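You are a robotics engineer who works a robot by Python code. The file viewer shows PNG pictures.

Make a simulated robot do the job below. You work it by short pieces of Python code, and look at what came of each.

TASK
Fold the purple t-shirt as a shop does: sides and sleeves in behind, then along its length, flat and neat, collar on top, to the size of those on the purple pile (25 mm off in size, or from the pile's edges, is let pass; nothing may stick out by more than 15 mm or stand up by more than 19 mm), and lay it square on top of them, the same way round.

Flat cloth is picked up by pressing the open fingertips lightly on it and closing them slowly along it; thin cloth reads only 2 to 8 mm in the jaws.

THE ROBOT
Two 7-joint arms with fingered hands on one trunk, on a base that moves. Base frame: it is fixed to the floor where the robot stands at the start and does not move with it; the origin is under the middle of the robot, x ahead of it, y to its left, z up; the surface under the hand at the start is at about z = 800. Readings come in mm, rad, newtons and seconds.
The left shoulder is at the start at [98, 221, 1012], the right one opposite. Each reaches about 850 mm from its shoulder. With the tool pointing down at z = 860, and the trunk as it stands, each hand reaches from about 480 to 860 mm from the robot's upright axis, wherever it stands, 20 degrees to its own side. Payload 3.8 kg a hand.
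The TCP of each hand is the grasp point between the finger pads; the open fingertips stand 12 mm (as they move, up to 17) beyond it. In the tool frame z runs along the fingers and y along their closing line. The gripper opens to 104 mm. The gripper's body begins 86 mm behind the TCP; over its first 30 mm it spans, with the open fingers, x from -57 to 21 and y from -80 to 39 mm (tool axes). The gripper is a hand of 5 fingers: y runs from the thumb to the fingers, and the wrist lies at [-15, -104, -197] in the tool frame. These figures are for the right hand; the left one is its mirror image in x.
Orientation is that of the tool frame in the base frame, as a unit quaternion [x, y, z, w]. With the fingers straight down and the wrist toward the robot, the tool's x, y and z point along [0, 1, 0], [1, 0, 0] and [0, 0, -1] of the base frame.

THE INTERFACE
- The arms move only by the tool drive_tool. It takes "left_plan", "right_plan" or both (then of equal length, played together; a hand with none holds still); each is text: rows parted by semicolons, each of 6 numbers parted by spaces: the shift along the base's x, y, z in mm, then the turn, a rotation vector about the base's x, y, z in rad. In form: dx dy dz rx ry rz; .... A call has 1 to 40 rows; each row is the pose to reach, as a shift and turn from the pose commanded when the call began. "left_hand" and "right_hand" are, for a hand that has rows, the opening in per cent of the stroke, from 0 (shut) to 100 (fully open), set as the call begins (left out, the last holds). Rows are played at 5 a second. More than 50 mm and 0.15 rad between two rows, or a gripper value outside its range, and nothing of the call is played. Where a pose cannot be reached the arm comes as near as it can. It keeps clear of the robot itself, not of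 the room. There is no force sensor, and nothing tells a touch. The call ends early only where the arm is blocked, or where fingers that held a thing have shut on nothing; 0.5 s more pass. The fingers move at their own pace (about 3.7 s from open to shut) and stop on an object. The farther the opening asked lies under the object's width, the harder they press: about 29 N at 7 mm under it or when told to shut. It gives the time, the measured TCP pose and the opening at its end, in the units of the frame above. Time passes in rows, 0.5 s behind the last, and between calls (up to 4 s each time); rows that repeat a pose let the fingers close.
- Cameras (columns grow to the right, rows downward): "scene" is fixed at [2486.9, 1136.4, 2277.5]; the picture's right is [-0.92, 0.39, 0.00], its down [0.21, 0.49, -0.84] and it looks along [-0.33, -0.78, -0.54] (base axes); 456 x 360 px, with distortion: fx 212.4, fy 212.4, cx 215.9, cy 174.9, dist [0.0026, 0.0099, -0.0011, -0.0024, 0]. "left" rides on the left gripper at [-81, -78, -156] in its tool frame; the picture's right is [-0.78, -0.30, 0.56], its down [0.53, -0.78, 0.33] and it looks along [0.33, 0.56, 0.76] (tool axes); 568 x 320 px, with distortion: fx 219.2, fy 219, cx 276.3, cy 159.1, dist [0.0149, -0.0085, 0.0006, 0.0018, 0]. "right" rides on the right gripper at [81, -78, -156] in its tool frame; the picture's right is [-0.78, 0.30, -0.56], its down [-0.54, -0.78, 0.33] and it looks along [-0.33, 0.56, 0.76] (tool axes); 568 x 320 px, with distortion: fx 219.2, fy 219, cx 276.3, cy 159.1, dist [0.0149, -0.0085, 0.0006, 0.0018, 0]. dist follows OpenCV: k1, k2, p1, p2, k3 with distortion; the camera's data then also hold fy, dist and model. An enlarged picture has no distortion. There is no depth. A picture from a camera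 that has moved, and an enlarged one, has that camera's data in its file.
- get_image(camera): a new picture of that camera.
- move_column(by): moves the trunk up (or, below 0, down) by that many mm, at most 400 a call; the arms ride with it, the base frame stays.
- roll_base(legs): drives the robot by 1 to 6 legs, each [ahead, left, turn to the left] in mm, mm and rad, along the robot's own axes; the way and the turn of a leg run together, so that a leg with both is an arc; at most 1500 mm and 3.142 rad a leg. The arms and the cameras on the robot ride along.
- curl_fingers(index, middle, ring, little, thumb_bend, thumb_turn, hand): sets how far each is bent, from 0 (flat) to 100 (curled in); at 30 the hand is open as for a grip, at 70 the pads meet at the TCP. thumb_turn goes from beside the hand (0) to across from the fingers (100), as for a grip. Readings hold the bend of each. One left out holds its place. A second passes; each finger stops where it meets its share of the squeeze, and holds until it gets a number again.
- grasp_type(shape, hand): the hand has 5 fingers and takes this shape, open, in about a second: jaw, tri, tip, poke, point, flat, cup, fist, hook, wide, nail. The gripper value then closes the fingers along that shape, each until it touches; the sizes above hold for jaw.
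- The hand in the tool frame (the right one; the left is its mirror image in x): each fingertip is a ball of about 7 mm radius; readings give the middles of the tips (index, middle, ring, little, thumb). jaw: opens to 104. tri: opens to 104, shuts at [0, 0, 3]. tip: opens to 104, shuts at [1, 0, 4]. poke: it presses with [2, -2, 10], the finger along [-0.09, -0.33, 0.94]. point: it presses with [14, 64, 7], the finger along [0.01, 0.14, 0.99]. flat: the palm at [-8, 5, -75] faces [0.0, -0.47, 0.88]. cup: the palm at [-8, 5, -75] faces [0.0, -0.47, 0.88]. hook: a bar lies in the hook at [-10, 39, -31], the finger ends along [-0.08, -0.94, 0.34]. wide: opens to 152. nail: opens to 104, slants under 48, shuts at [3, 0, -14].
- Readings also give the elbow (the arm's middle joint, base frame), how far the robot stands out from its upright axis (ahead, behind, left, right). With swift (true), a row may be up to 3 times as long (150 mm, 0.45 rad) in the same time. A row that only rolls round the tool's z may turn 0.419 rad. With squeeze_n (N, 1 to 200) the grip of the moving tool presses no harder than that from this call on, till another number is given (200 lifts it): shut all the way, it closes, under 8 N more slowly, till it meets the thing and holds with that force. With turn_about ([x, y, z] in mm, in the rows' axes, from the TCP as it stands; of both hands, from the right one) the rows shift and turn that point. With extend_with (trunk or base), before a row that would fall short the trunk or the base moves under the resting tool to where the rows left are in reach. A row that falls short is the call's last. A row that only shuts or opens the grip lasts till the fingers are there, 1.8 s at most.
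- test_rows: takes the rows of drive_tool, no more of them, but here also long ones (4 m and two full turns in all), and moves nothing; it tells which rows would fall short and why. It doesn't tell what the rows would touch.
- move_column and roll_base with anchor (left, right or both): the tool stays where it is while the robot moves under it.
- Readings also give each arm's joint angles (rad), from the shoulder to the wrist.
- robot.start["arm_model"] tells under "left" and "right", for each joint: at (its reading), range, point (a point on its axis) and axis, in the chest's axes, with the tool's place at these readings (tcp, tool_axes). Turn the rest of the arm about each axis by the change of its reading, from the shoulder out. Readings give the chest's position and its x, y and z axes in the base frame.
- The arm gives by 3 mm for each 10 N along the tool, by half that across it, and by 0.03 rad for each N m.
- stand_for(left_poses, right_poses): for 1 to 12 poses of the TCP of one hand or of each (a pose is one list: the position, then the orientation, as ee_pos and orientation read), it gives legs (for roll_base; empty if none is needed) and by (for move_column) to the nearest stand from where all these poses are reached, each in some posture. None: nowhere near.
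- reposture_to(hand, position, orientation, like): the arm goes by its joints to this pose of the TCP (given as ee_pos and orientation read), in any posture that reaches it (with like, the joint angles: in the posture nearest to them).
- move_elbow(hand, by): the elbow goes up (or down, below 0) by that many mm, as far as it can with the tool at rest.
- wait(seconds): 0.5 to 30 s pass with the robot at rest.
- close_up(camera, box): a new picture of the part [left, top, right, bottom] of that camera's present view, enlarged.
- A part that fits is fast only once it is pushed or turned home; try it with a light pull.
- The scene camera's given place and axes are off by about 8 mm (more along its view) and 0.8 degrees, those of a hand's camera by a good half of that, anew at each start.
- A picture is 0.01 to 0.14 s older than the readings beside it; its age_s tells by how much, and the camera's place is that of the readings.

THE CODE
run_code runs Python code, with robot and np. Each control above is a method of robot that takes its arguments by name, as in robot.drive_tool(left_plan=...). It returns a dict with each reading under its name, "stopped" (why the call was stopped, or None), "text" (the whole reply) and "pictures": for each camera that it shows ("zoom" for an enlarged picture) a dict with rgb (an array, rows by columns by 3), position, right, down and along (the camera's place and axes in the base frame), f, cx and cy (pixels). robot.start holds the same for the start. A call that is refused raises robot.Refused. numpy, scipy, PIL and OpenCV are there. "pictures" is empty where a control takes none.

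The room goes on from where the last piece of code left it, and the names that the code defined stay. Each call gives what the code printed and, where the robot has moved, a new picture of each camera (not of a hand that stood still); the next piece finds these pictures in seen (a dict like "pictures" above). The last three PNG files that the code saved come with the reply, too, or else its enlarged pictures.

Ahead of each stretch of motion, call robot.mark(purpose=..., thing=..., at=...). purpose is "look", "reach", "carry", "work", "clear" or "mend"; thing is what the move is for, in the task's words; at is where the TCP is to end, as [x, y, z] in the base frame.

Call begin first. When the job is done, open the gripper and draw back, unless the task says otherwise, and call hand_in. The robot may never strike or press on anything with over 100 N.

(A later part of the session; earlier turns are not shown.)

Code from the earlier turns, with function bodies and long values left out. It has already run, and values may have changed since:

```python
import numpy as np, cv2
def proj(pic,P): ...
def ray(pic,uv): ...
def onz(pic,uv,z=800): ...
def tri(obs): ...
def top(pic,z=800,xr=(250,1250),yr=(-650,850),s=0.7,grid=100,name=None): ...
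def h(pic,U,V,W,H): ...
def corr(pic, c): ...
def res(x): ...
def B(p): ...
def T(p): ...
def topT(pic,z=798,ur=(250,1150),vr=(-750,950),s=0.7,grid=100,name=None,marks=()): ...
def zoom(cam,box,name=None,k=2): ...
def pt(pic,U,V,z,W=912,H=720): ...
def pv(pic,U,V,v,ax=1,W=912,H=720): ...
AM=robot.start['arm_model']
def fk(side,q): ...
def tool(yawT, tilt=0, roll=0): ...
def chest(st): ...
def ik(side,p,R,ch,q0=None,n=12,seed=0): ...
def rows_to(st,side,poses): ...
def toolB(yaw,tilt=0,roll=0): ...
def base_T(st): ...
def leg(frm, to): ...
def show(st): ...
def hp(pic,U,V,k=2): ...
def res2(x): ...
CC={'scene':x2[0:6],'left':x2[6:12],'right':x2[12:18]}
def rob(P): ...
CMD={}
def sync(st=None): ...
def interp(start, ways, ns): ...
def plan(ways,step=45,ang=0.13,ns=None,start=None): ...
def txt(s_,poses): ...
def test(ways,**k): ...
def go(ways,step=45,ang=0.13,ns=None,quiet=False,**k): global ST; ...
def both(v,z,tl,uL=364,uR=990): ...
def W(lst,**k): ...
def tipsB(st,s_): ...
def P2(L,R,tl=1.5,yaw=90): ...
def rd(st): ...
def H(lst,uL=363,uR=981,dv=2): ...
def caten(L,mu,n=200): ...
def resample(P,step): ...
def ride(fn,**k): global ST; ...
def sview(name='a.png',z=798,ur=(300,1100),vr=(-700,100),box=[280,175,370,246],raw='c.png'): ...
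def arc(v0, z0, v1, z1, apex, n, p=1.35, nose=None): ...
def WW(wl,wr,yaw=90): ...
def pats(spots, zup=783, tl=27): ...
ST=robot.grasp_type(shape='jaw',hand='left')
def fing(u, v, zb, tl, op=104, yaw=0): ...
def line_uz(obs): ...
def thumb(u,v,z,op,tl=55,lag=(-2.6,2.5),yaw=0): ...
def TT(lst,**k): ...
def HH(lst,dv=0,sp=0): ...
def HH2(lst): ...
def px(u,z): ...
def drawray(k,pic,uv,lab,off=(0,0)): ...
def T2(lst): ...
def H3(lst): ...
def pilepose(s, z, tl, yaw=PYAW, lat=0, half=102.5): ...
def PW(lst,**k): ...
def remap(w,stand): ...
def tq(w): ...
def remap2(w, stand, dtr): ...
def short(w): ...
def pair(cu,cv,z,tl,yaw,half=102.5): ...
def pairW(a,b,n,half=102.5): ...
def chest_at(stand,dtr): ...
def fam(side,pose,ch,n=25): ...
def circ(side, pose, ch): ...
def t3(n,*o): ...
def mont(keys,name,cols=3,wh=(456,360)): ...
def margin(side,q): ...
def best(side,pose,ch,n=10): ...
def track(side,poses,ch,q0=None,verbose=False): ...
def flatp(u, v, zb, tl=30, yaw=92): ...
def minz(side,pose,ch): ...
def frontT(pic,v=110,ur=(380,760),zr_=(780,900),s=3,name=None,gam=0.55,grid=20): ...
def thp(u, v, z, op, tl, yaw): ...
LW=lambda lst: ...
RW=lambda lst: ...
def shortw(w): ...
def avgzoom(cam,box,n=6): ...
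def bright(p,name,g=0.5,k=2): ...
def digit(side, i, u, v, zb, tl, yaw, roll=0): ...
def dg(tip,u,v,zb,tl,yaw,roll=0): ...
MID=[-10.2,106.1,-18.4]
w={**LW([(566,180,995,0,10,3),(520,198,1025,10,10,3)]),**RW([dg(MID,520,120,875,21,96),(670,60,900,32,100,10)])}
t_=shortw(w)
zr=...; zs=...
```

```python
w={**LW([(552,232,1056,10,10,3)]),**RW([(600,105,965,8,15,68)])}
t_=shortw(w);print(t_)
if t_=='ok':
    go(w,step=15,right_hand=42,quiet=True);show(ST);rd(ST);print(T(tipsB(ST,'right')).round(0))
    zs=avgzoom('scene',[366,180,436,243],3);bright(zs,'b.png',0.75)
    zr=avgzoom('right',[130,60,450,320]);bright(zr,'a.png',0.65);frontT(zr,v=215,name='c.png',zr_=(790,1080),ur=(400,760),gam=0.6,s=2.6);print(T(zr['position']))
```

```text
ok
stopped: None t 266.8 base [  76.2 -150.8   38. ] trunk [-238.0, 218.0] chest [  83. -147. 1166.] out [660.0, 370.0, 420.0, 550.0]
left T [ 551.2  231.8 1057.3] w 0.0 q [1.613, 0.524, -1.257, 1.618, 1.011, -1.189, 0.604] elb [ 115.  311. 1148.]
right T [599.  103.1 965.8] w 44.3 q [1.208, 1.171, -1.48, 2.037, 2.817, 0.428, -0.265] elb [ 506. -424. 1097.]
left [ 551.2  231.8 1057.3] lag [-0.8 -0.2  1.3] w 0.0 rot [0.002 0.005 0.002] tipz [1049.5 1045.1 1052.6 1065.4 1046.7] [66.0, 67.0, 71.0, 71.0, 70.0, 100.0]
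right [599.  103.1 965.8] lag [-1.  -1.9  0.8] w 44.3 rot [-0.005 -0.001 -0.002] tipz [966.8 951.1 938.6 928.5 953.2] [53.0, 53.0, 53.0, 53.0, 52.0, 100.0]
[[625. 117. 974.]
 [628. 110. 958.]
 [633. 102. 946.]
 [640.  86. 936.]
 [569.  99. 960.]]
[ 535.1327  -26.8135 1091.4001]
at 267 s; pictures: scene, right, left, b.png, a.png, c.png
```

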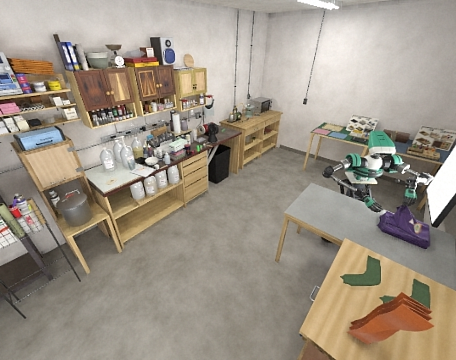

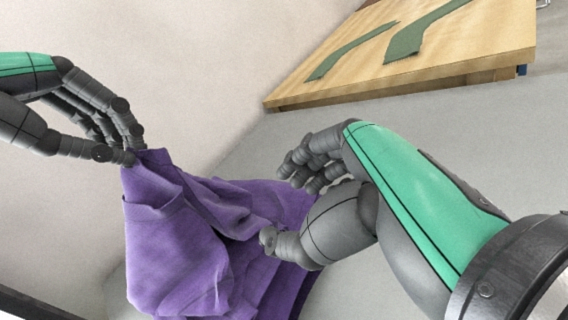

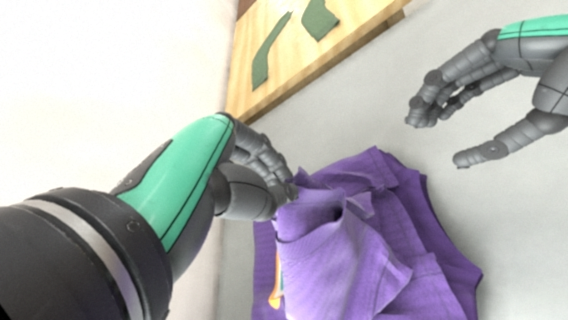

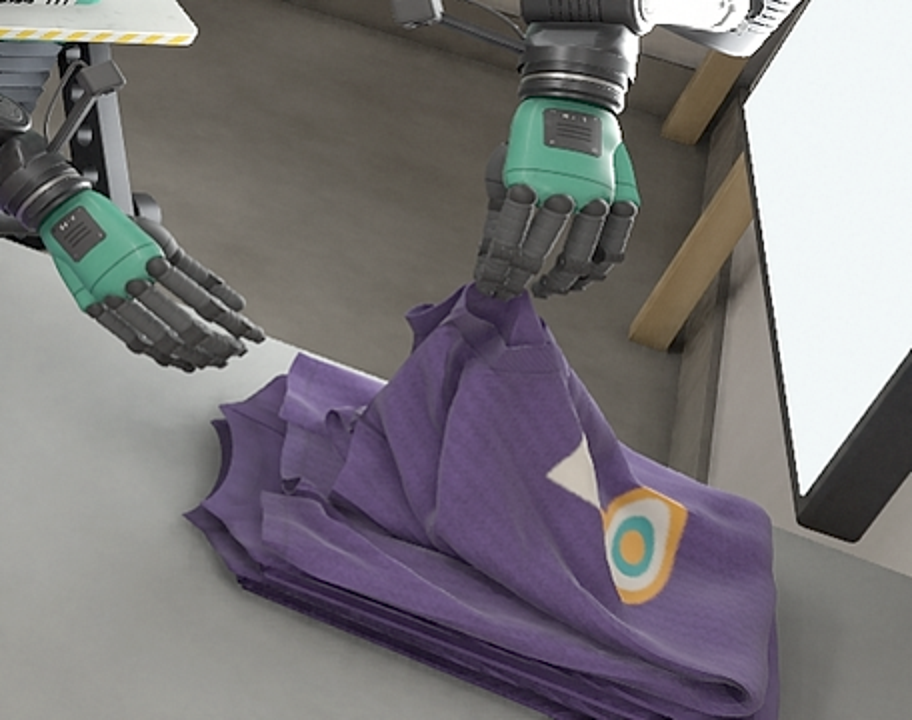

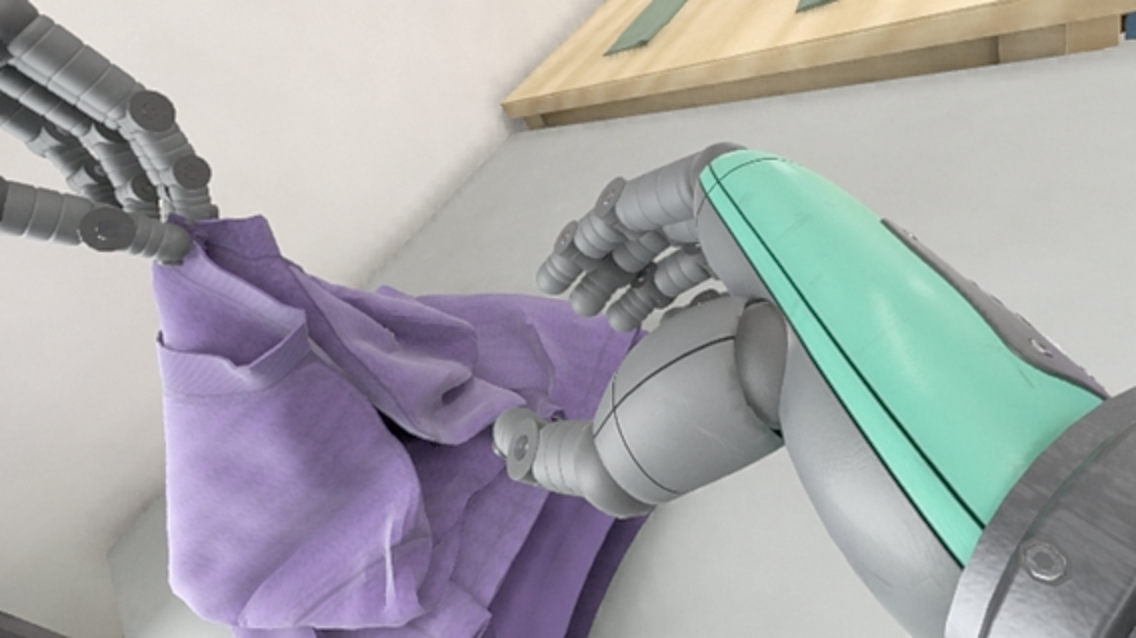

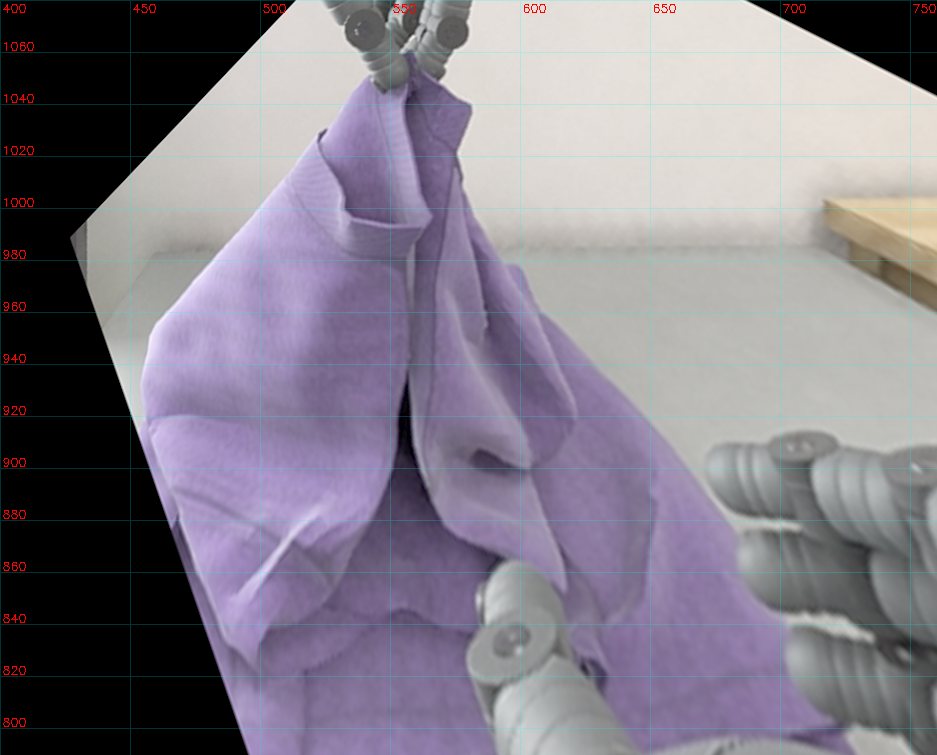

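```python
zs2=avgzoom('scene',[384,198,412,228],4);bright(zs2,'b.png',0.65)
def onplane(pic,uv,ax,val):
    d=T(ray(pic,uv));o=T(pic['position']);return o+d*(val-o[ax])/d[ax]
for uv in [(420,345),(405,370),(380,395),(355,420),(345,460),(332,497),(406,312),(465,287)]:
    print(uv,[onplane(zs,hp(0,*uv),0,u_).round(0) for u_ in (555,575,610)])
for uv in [(305,320),(330,345),(360,390),(400,425),(450,443),(520,405)]:
    print(uv,[onplane(zr,hp(0,*uv),1,v_).round(0) for v_ in (200,220,240)])
zl=avgzoom('left',[220,120,460,300]);bright(zl,'a.png',0.8)
```

```text
(420, 345) [array([555., 210., 974.]), array([575., 208., 986.]), array([ 610.,  204., 1007.])]
(405, 370) [array([555., 210., 948.]), array([575., 208., 960.]), array([610., 204., 982.])]
(380, 395) [array([555., 204., 918.]), array([575., 202., 931.]), array([610., 198., 953.])]
(355, 420) [array([555., 198., 888.]), array([575., 196., 901.]), array([610., 193., 923.])]
(345, 460) [array([555., 206., 848.]), array([575., 204., 862.]), array([610., 200., 885.])]
(332, 497) [array([555., 211., 810.]), array([575., 208., 824.]), array([610., 205., 847.])]
(406, 312) [array([555., 192., 998.]), array([ 575.,  190., 1010.]), array([ 610.,  187., 1030.])]
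(465, 287) [array([ 555.,  215., 1036.]), array([ 575.,  213., 1048.]), array([ 610.,  209., 1068.])]
(305, 320) [array([562., 200., 999.]), array([564., 220., 991.]), array([566., 240., 983.])]
(330, 345) [array([561., 200., 983.]), array([564., 220., 973.]), array([566., 240., 964.])]
(360, 390) [array([556., 200., 957.]), array([558., 220., 945.]), array([560., 240., 933.])]
(400, 425) [array([557., 200., 927.]), array([559., 220., 913.]), array([561., 240., 898.])]
(450, 443) [array([567., 200., 895.]), array([570., 220., 878.]), array([573., 240., 861.])]
(520, 405) [array([609., 200., 870.]), array([615., 220., 850.]), array([621., 240., 831.])]
at 267 s; pictures: b.png, a.png
```

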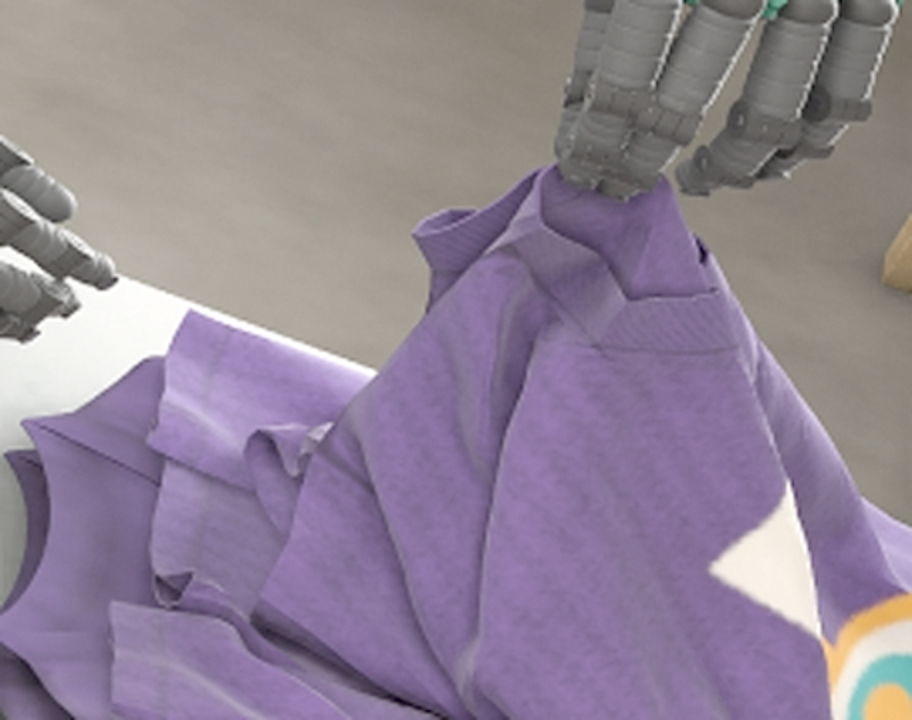

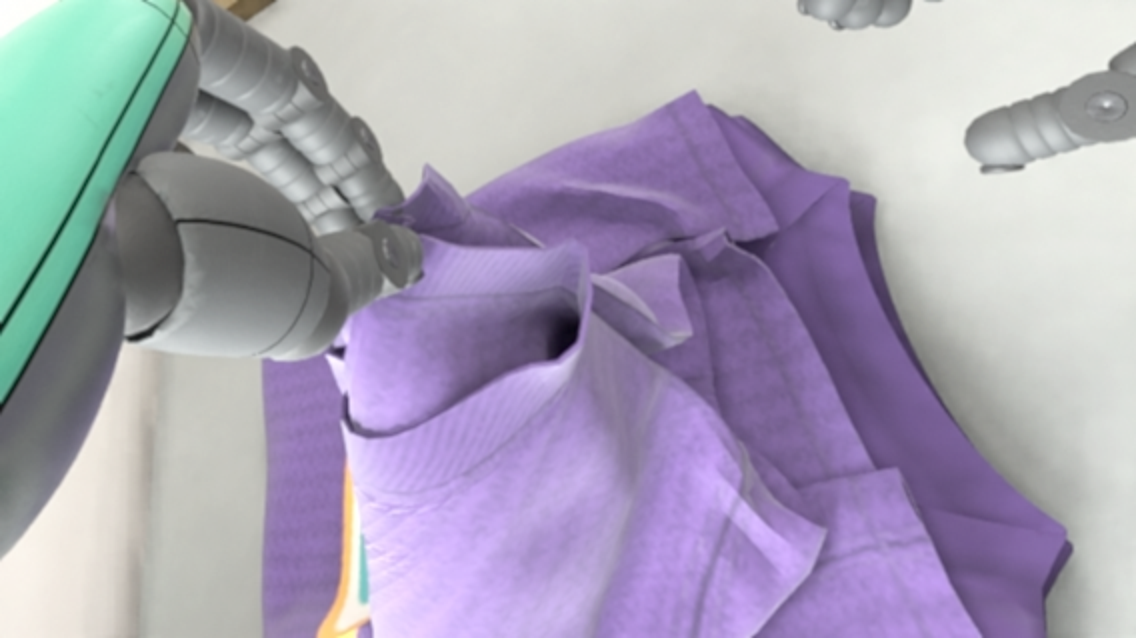

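```python
w={**LW([(552,244,1074,10,10,3)]),**RW([(588,160,972,8,15,68)])}
t_=shortw(w);print(t_)
if t_=='ok':
    go(w,step=14,right_hand=36,quiet=True);rd(ST);print(T(tipsB(ST,'right')).round(0))
    zs=avgzoom('scene',[376,190,420,232],3);bright(zs,'b.png',0.7)
    zr=avgzoom('right',[130,60,450,320]);bright(zr,'a.png',0.65);frontT(zr,v=220,name='c.png',zr_=(820,1100),ur=(420,720),gam=0.6,s=2.6);print(T(zr['position']))
```

```text
ok
left [ 551.6  243.  1074.7] lag [-0.4 -1.   0.7] w 0.0 rot [0.004 0.006 0.002] tipz [1066.8 1062.5 1070.  1082.9 1064.1] [66.0, 67.0, 71.0, 71.0, 70.0, 100.0]
right [587.1 158.4 972.7] lag [-0.9 -1.6  0.7] w 36.7 rot [-0.003 -0.001  0.001] tipz [973.1 958.2 944.5 934.4 960.6] [56.0, 56.0, 56.0, 55.0, 55.0, 100.0]
[[610. 171. 980.]
 [614. 165. 965.]
 [617. 156. 952.]
 [626. 141. 941.]
 [560. 154. 968.]]
[ 522.7282   29.006  1097.8928]
at 269 s; pictures: scene, right, left, b.png, a.png, c.png
```

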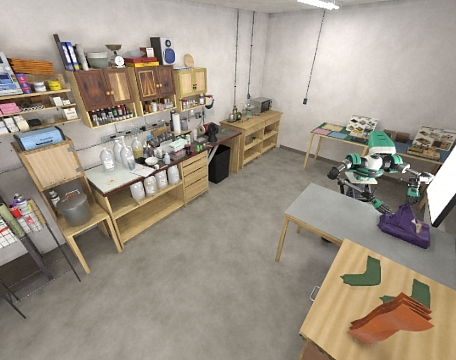

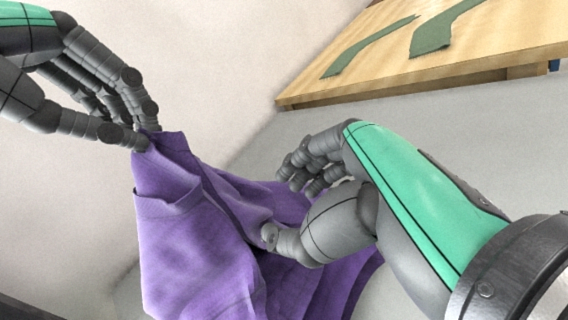

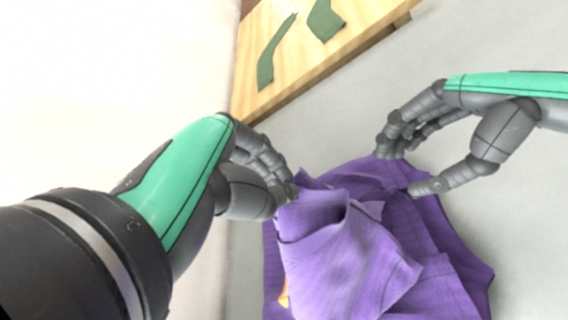

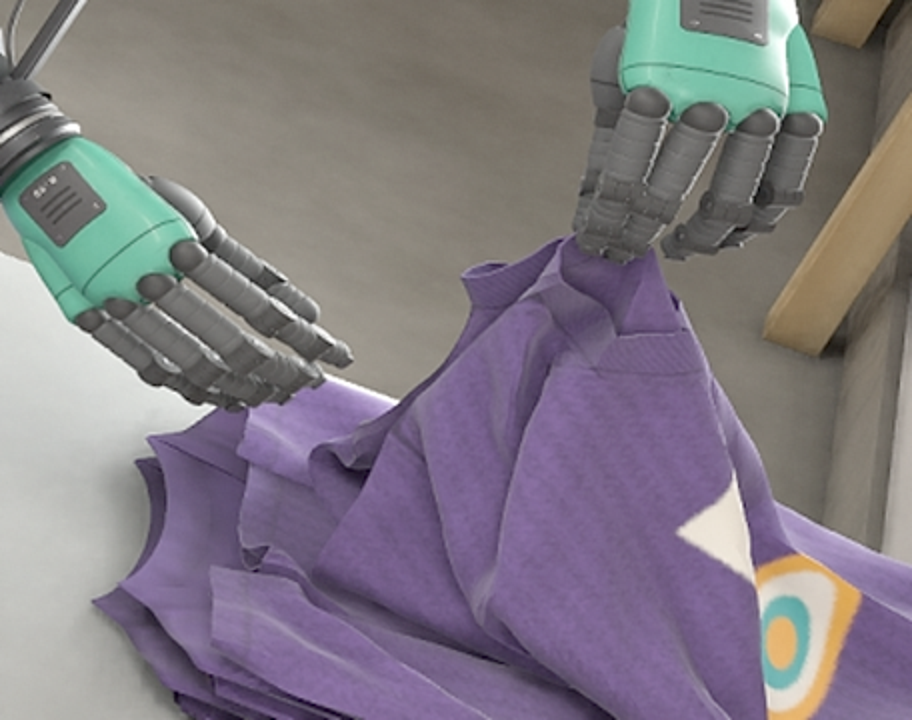

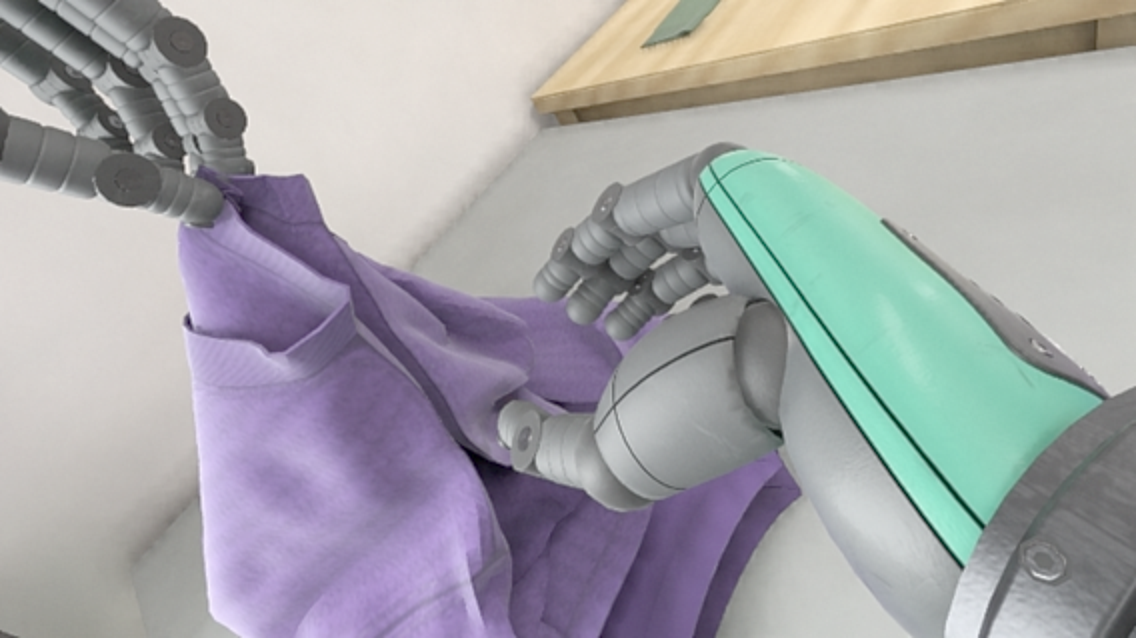

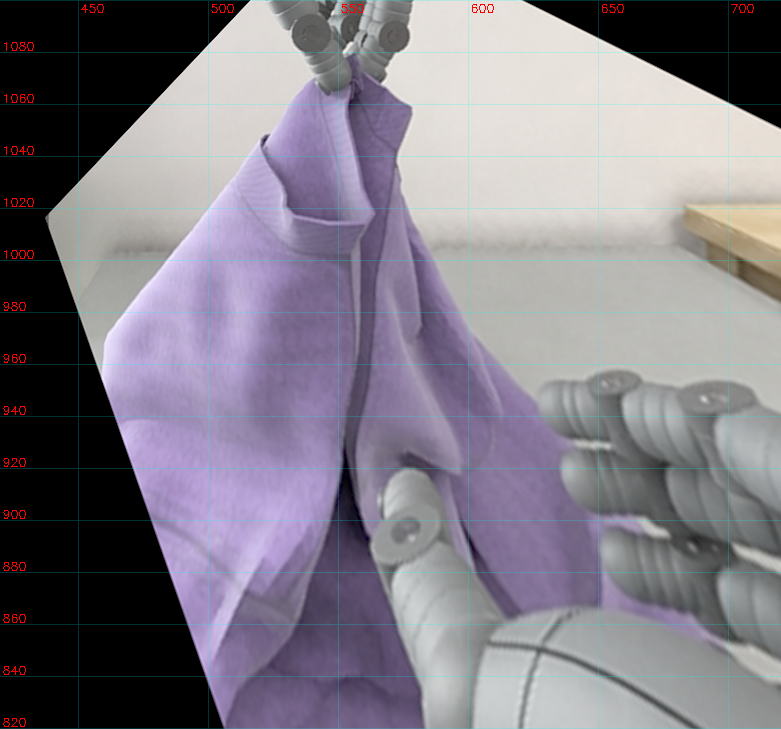

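```python
THB=lambda op:[0,-(op/2+7.5),3.0]
def th(u,v,z,op,tl,yaw,roll): 
    R=tool(yaw,tl,roll); d=T(R@np.array(THB(op))); return (u-d[0],v-d[1],z-d[2],tl,yaw,roll)
w=RW([th(551,186,888,50,10,5,52),th(551,226,884,50,10,4,52),th(557,230,925,50,8,3,60),th(566,233,968,50,8,3,68)])
t_=shortw(w);print(t_)
if t_=='ok':
    go(w,step=[28,14,14,14],right_hand=48,quiet=True);rd(ST);print(T(tipsB(ST,'right')).round(0))
    zs=avgzoom('scene',[376,190,420,232],3);bright(zs,'b.png',0.7)
    zr=avgzoom('right',[130,60,450,320]);bright(zr,'a.png',0.65)
    zl=avgzoom('left',[220,120,460,300]);bright(zl,'c.png',0.8)
```

```text
right hand would fall short: row 1, 2, 3, 4 (row 1: joint 5 at its end (1 is at the shoulder); short by 51.0 mm and 0.227 rad; another posture of the arm reaches the last
at 269 s; pictures: scene
```

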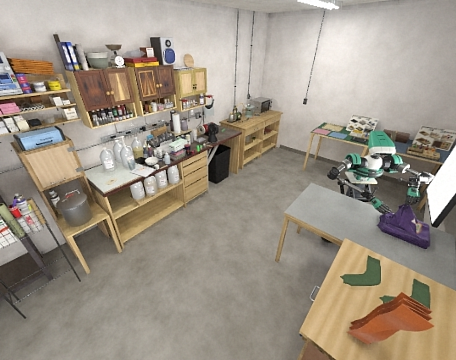

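```python
print(ST['right_joint angles'],np.round(AM['right']['range'],2).tolist())
for tl_,yw,r1_,r2_ in [(8,15,68,68),(8,15,55,68),(0,10,60,68),(0,15,60,68),(-8,8,60,68),(-8,8,68,75),(8,20,52,68),(15,25,52,68)]:
    w=RW([th(551,186,888,50,tl_,yw,r1_),th(551,226,884,50,tl_,yw,r1_),th(557,230,925,50,tl_,yw,(r1_+r2_)/2),th(566,233,968,50,tl_,yw,r2_)])
    o,q_=track('right',w['right'],chest(ST))
    print(tl_,yw,r1_,r2_,shortw(w)[:120],[x[:2] for x in o],np.round(q_,2))
```

```text
[1.457, 0.988, -1.719, 1.955, 2.852, 0.536, -0.188] [[-1.15, 2.97], [-0.4, 2.57], [-2.57, 2.57], [0.03, 2.51], [-2.86, 2.86], [-2.01, 2.01], [-3.0, 3.0]]
8 15 68 68 ok [(0, 0.28), (0, 0.25), (0, 0.12), (0, 0.07)] [ 1.83  0.62 -2.15  1.68  2.8   0.6   0.26]
8 15 55 68 right hand would fall short: row 2 (row 2: joint 3, 5 at its end (1 is at the shoulder); short by 41.0 mm and 0.017 rad; [(3, 0.0), (9, 0.0), (0, 0.0), (0, 0.12)] [ 2.01  0.48 -2.42  1.68  2.75  0.67  0.56]
0 10 60 68 right hand would fall short: row 1, 2, 3, 4 (row 1: joint 3, 5 at its end (1 is at the shoulder); short by 10.0 mm and 0 [(6, 0.0), (12, 0.0), (9, 0.0), (6, 0.0)] [ 2.13  0.36 -2.57  1.7   2.86  0.67  0.78]
0 15 60 68 ok [(0, 0.02), (0, 0.0), (0, 0.02), (0, 0.06)] [ 2.06  0.46 -2.45  1.67  2.8   0.56  0.66]
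-8 8 60 68 right hand would fall short: row 1, 2, 3, 4 (row 1: joint 3, 5 at its end (1 is at the shoulder); short by 30.0 mm and 0 [(13, 0.0), (17, 0.0), (15, 0.0), (12, 0.0)] [ 2.13  0.37 -2.57  1.69  2.86  0.57  0.89]
-8 8 68 75 ok [(0, 0.0), (2, 0.0), (2, 0.0), (1, 0.0)] [ 2.1   0.36 -2.57  1.7   2.86  0.7   0.96]
8 20 52 68 ok [(0, 0.0), (4, 0.0), (0, 0.1), (0, 0.23)] [ 1.95  0.54 -2.33  1.63  2.59  0.54  0.58]
15 25 52 68 ok [(0, 0.1), (0, 0.1), (0, 0.28), (0, 0.5)] [ 1.7   0.66 -2.02  1.58  2.36  0.42  0.42]
at 269 s; pictures: scene
```

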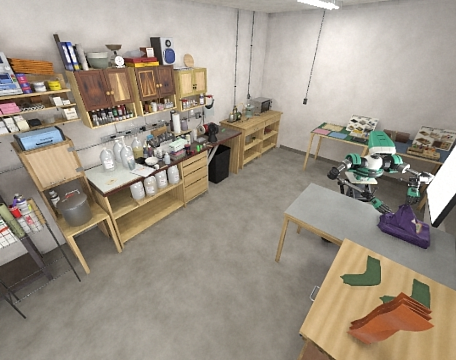

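```python
w=RW([th(551,186,888,50,12,21,62),th(551,225,884,50,12,21,62),th(557,229,925,50,11,20,65),th(568,231,968,50,10,18,68)])
t_=shortw(w);print(t_)
if t_=='ok':
    go(w,step=[28,14,14,14],right_hand=48,quiet=True);show(ST);rd(ST);print(T(tipsB(ST,'right')).round(0))
    zs=avgzoom('scene',[376,190,420,232],3);bright(zs,'b.png',0.7)
    zr=avgzoom('right',[130,60,450,320]);bright(zr,'a.png',0.65)
    zl=avgzoom('left',[220,120,460,300]);bright(zl,'c.png',0.8)
```

```text
ok
stopped: None t 272.1 base [  76.2 -150.8   38. ] trunk [-238.0, 218.0] chest [  83. -147. 1166.] out [700.0, 370.0, 420.0, 470.0]
left T [ 551.6  243.2 1074.6] w 0.0 q [1.649, 0.529, -1.253, 1.583, 1.058, -1.192, 0.565] elb [ 113.  312. 1158.]
right T [597.9 236.  975.1] w 48.1 q [1.494, 0.737, -1.719, 1.672, 2.868, 0.454, -0.178] elb [ 538. -295. 1109.]
left [ 551.6  243.2 1074.6] lag [-0.4 -0.8  0.6] w 0.0 rot [0.004 0.006 0.002] tipz [1066.7 1062.4 1069.9 1082.8 1064. ] [66.0, 67.0, 71.0, 71.0, 70.0, 100.0]
right [597.9 236.  975.1] lag [-1.2 -2.2  0.3] w 48.1 rot [-0.007  0.003  0.   ] tipz [977.7 962.3 949.1 938.5 962.1] [51.0, 51.0, 51.0, 51.0, 53.0, 100.0]
[[626. 251. 985.]
 [630. 245. 969.]
 [635. 238. 956.]
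 [643. 222. 946.]
 [566. 229. 969.]]
at 272 s; pictures: scene, right, b.png, a.png, c.png
```

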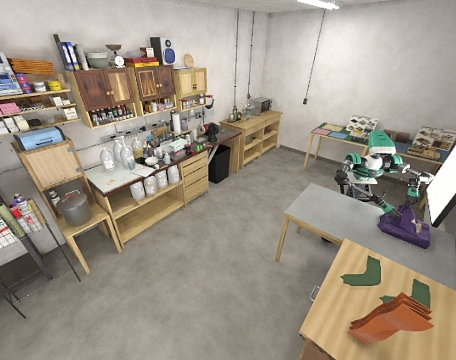

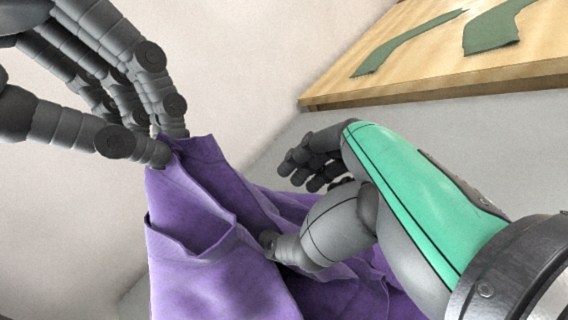

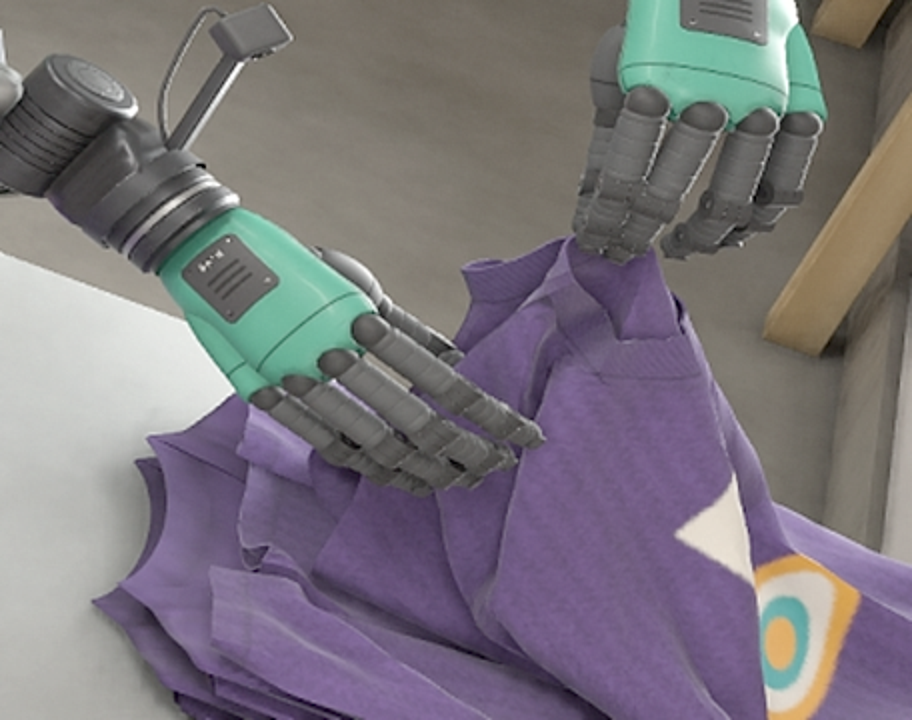

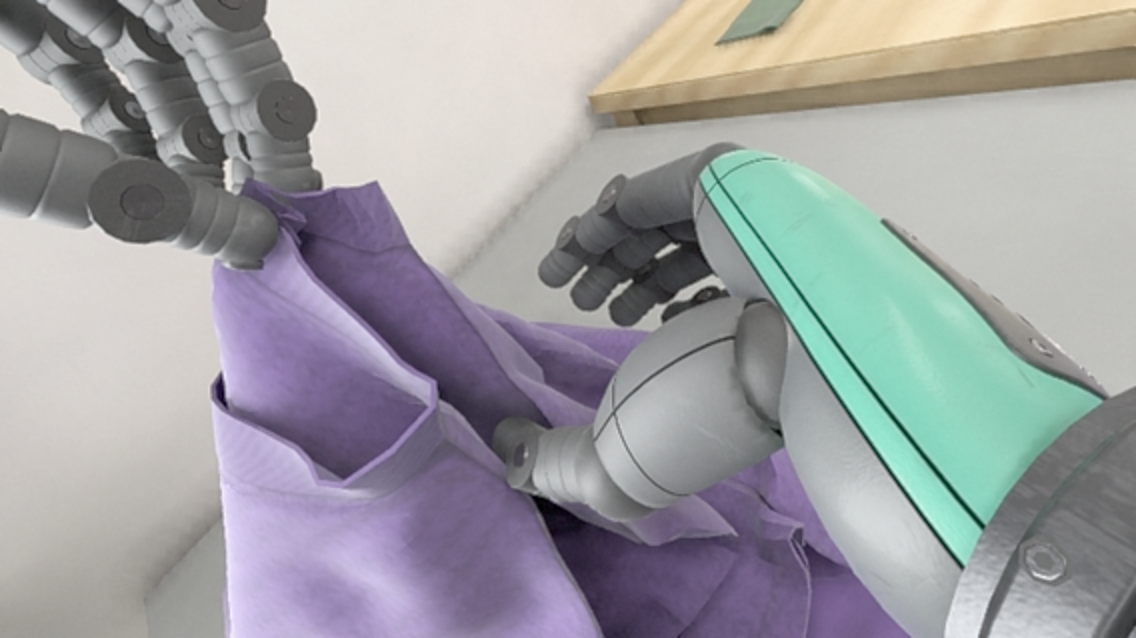

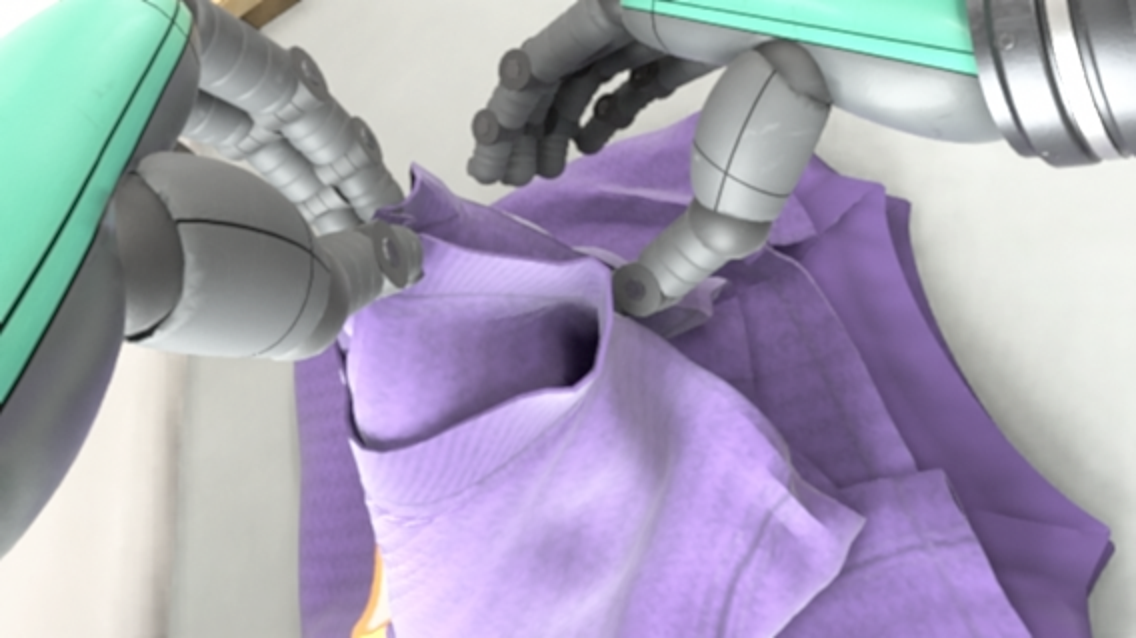

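```python
go(RW([(597,246,990,10,18,68),(588,246,991,10,18,68),(581,245,990,10,18,68),(581,245,990,10,18,68)]),ns=[2,4,3,2],right_hand=0,quiet=True);rd(ST);print(T(tipsB(ST,'right')).round(0))
zs=avgzoom('scene',[376,190,420,232],3);bright(zs,'b.png',0.7)
zr=avgzoom('right',[130,60,450,320]);bright(zr,'a.png',0.65)
zl=avgzoom('left',[220,120,460,300]);bright(zl,'c.png',0.8)
```

```text
left [ 551.6  243.2 1074.5] lag [-0.4 -0.8  0.5] w 0.0 rot [0.004 0.006 0.002] tipz [1066.6 1062.3 1069.8 1082.7 1063.9] [66.0, 67.0, 71.0, 71.0, 70.0, 100.0]
right [580.2 243.  990.9] lag [-0.8 -2.   0.9] w 0.0 rot [-0.005  0.001  0.001] tipz [989.7 971.7 958.8 949.9 980.1] [70.0, 71.0, 72.0, 72.0, 70.0, 100.0]
[[580. 249. 997.]
 [584. 245. 979.]
 [586. 234. 966.]
 [597. 219. 957.]
 [570. 241. 987.]]
at 275 s; pictures: scene, right, b.png, a.png, c.png
```

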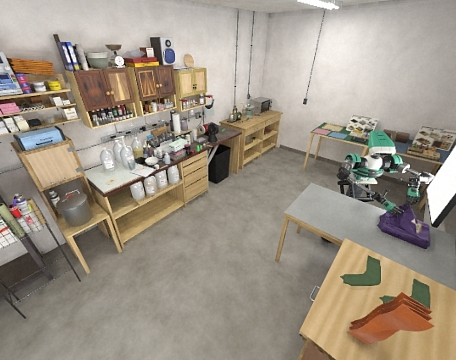

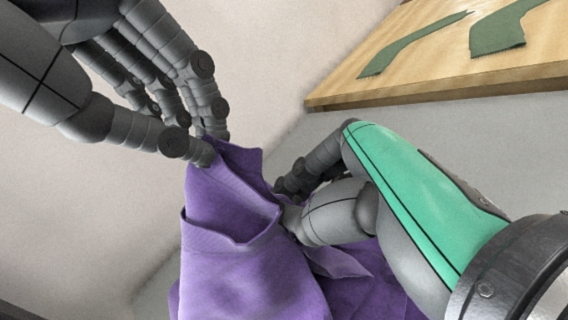

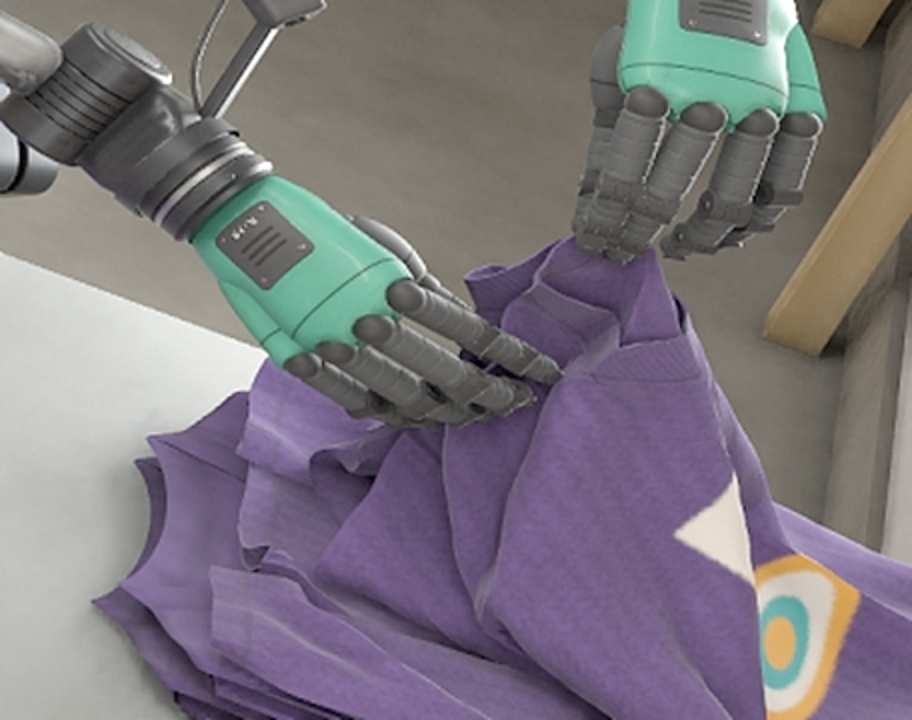

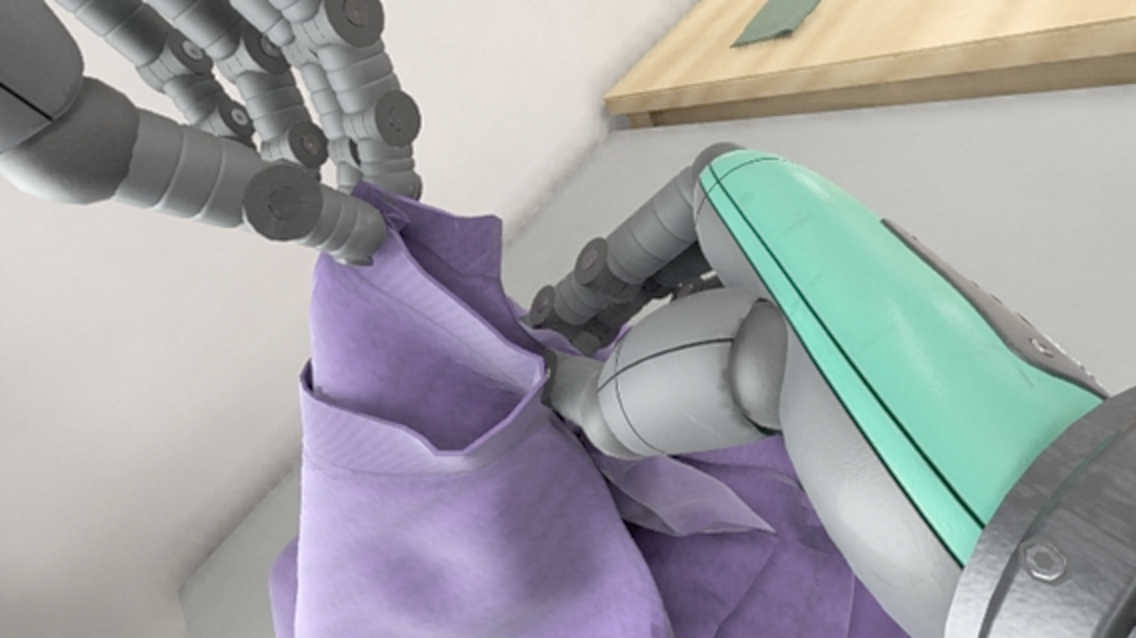

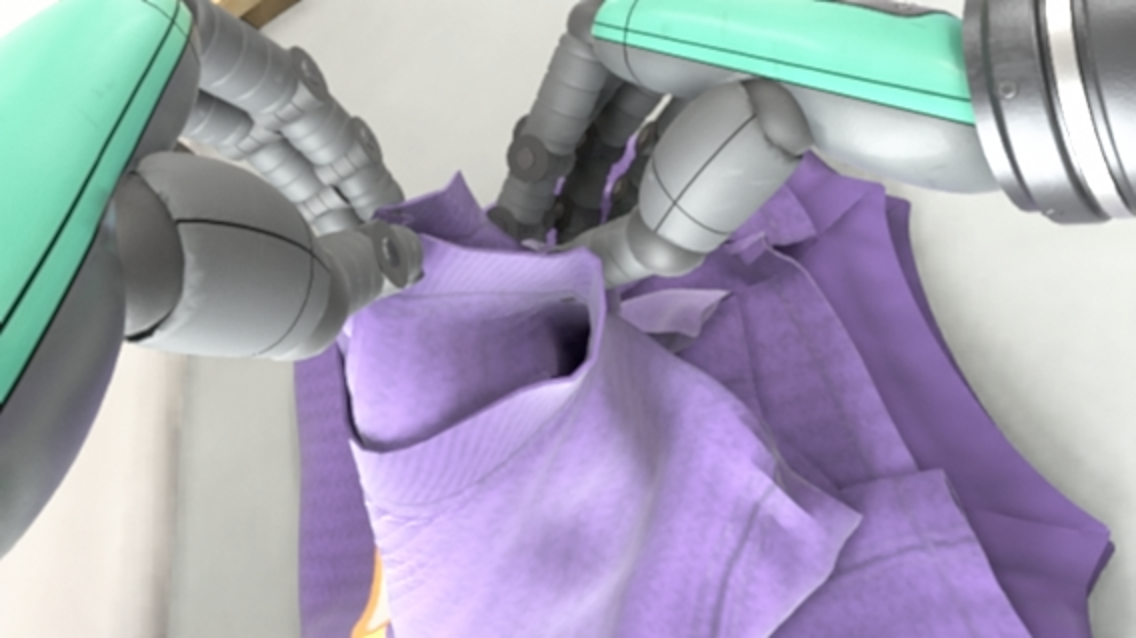

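```python
SPH=[((6,7,4),8),((-11,7,4),8),((-27,8,0),8),((-42,10,-12),8),((0,-8,3),8),((8,30,-25),11),((-12,32,-25),11),((-32,32,-28),11),((-48,25,-40),10),
     ((10,25,-70),14),((-15,25,-72),16),((-42,20,-80),14),((5,-25,-25),12),((5,-45,-60),16),((3,-50,-100),20),((-15,-10,-110),34),((-15,-55,-150),40),((-15,-104,-197),48),((81,-78,-156),28),((40,-88,-172),14)]
def sph(side,pose):
    m=np.array([1 if side=='right' else -1,1,1]);return [(np.array(pose[0])+T(pose[1]@(np.array(c)*m)),r) for c,r in SPH]
def gap(pl,pr):
    return min((np.linalg.norm(a-b)-ra-rb,i,j) for i,(a,ra) in enumerate(sph('left',pl)) for j,(b,rb) in enumerate(sph('right',pr)))
cur=lambda s_:(T(CMD[s_][0]),CMD[s_][1])
print('now',gap(cur('left'),cur('right')))
wl=[(500,220,1030,10,10,3),(452,188,968,10,10,3),(470,168,925,8,10,3),(535,152,868,5,10,3)]
wr=[(552,224,962,18,35,55),(522,200,918,26,55,40),(552,186,890,32,70,28),(618,175,872,35,82,18)]
w={**LW(wl),**RW(wr)}
print([np.round(gap(a,b),0) for a,b in zip(w['left'],w['right'])],[round(np.linalg.norm(np.array(a[0])-b[0])) for a,b in zip(w['left'],w['right'])])
print([round(min(c[2]-r for c,r in sph('right',b))) for b in w['right']])
print(shortw(w));print(track('left',w['left'],chest(ST))[0]);track('right',w['right'],chest(ST),verbose=True)
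```

```text
now (np.float64(55.22264218058589), 0, 12)
[array([47.,  0., 12.]), array([47.,  0., 12.]), array([48.,  5.,  9.]), array([32.,  5., 12.])] [86, 87, 91, 86]
[931, 898, 875, 857]
ok
[(0, 0.64, [70, 329, 1135]), (0, 0.4, [34, 335, 1108]), (0, 0.48, [61, 324, 1089]), (0, 0.82, [124, 289, 1068])]
[ 1.72  0.74 -1.99  1.74  2.69  0.34 -0.13] (0, 0.18, [543, -293, 1155])
[ 1.57  0.8  -1.88  1.74  2.36  0.15 -0.26] (0, 0.5, [541, -311, 1125])
[ 1.17  0.81 -1.4   1.58  2.36 -0.19 -0.77] (0, 0.5, [521, -329, 1055])
[ 1.08  0.71 -1.18  1.26  2.46 -0.53 -1.17] (0, 0.4, [513, -307, 1031])
at 275 s; pictures: scene
```

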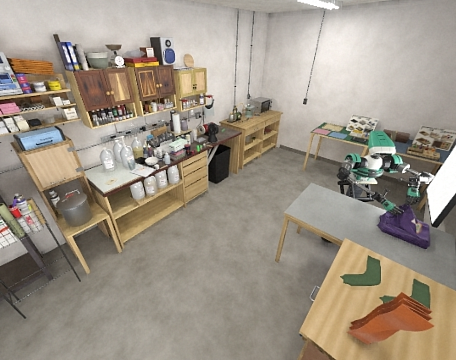

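```python
robot.mark(purpose='mend',thing="the purple t-shirt's near shoulder",at=B(wl[1][:3]).round(0).tolist())
w={**LW(wl[:2]),**RW(wr[:2])}
go(w,step=14,ang=0.09,quiet=True);show(ST);rd(ST)
zs=avgzoom('scene',[366,185,436,243],3);bright(zs,'b.png',0.75)
zr=corr(robot.get_image(camera='right')['pictures']['right'],CC['right']);bright(zr,'a.png',0.75)
zl=corr(robot.get_image(camera='left')['pictures']['left'],CC['left']);bright(zl,'c.png',0.85)
```

```text
stopped: None t 277.9 base [  76.2 -150.8   38. ] trunk [-238.0, 218.0] chest [  83. -147. 1166.] out [610.0, 370.0, 470.0, 490.0]
left T [450.9 187.5 968.6] w 0.0 q [1.433, 0.799, -1.344, 2.117, 0.787, -1.176, 0.883] elb [  35.  335. 1109.]
right T [521.5 197.6 918.5] w 0.0 q [1.623, 0.794, -1.939, 1.758, 2.36, 0.168, -0.234] elb [ 542. -311. 1134.]
left [450.9 187.5 968.6] lag [-1.1 -0.5  0.6] w 0.0 rot [0.002 0.005 0.002] tipz [960.8 956.4 963.9 976.7 958. ] [66.0, 66.0, 71.0, 71.0, 70.0, 100.0]
right [521.5 197.6 918.5] lag [-0.5 -2.4  0.5] w 0.0 rot [-0.007 -0.002 -0.005] tipz [914.3 903.3 895.1 896.8 905.5] [70.0, 71.0, 72.0, 72.0, 70.0, 100.0]
at 278 s; pictures: scene, right, left, b.png, a.png, c.png
```

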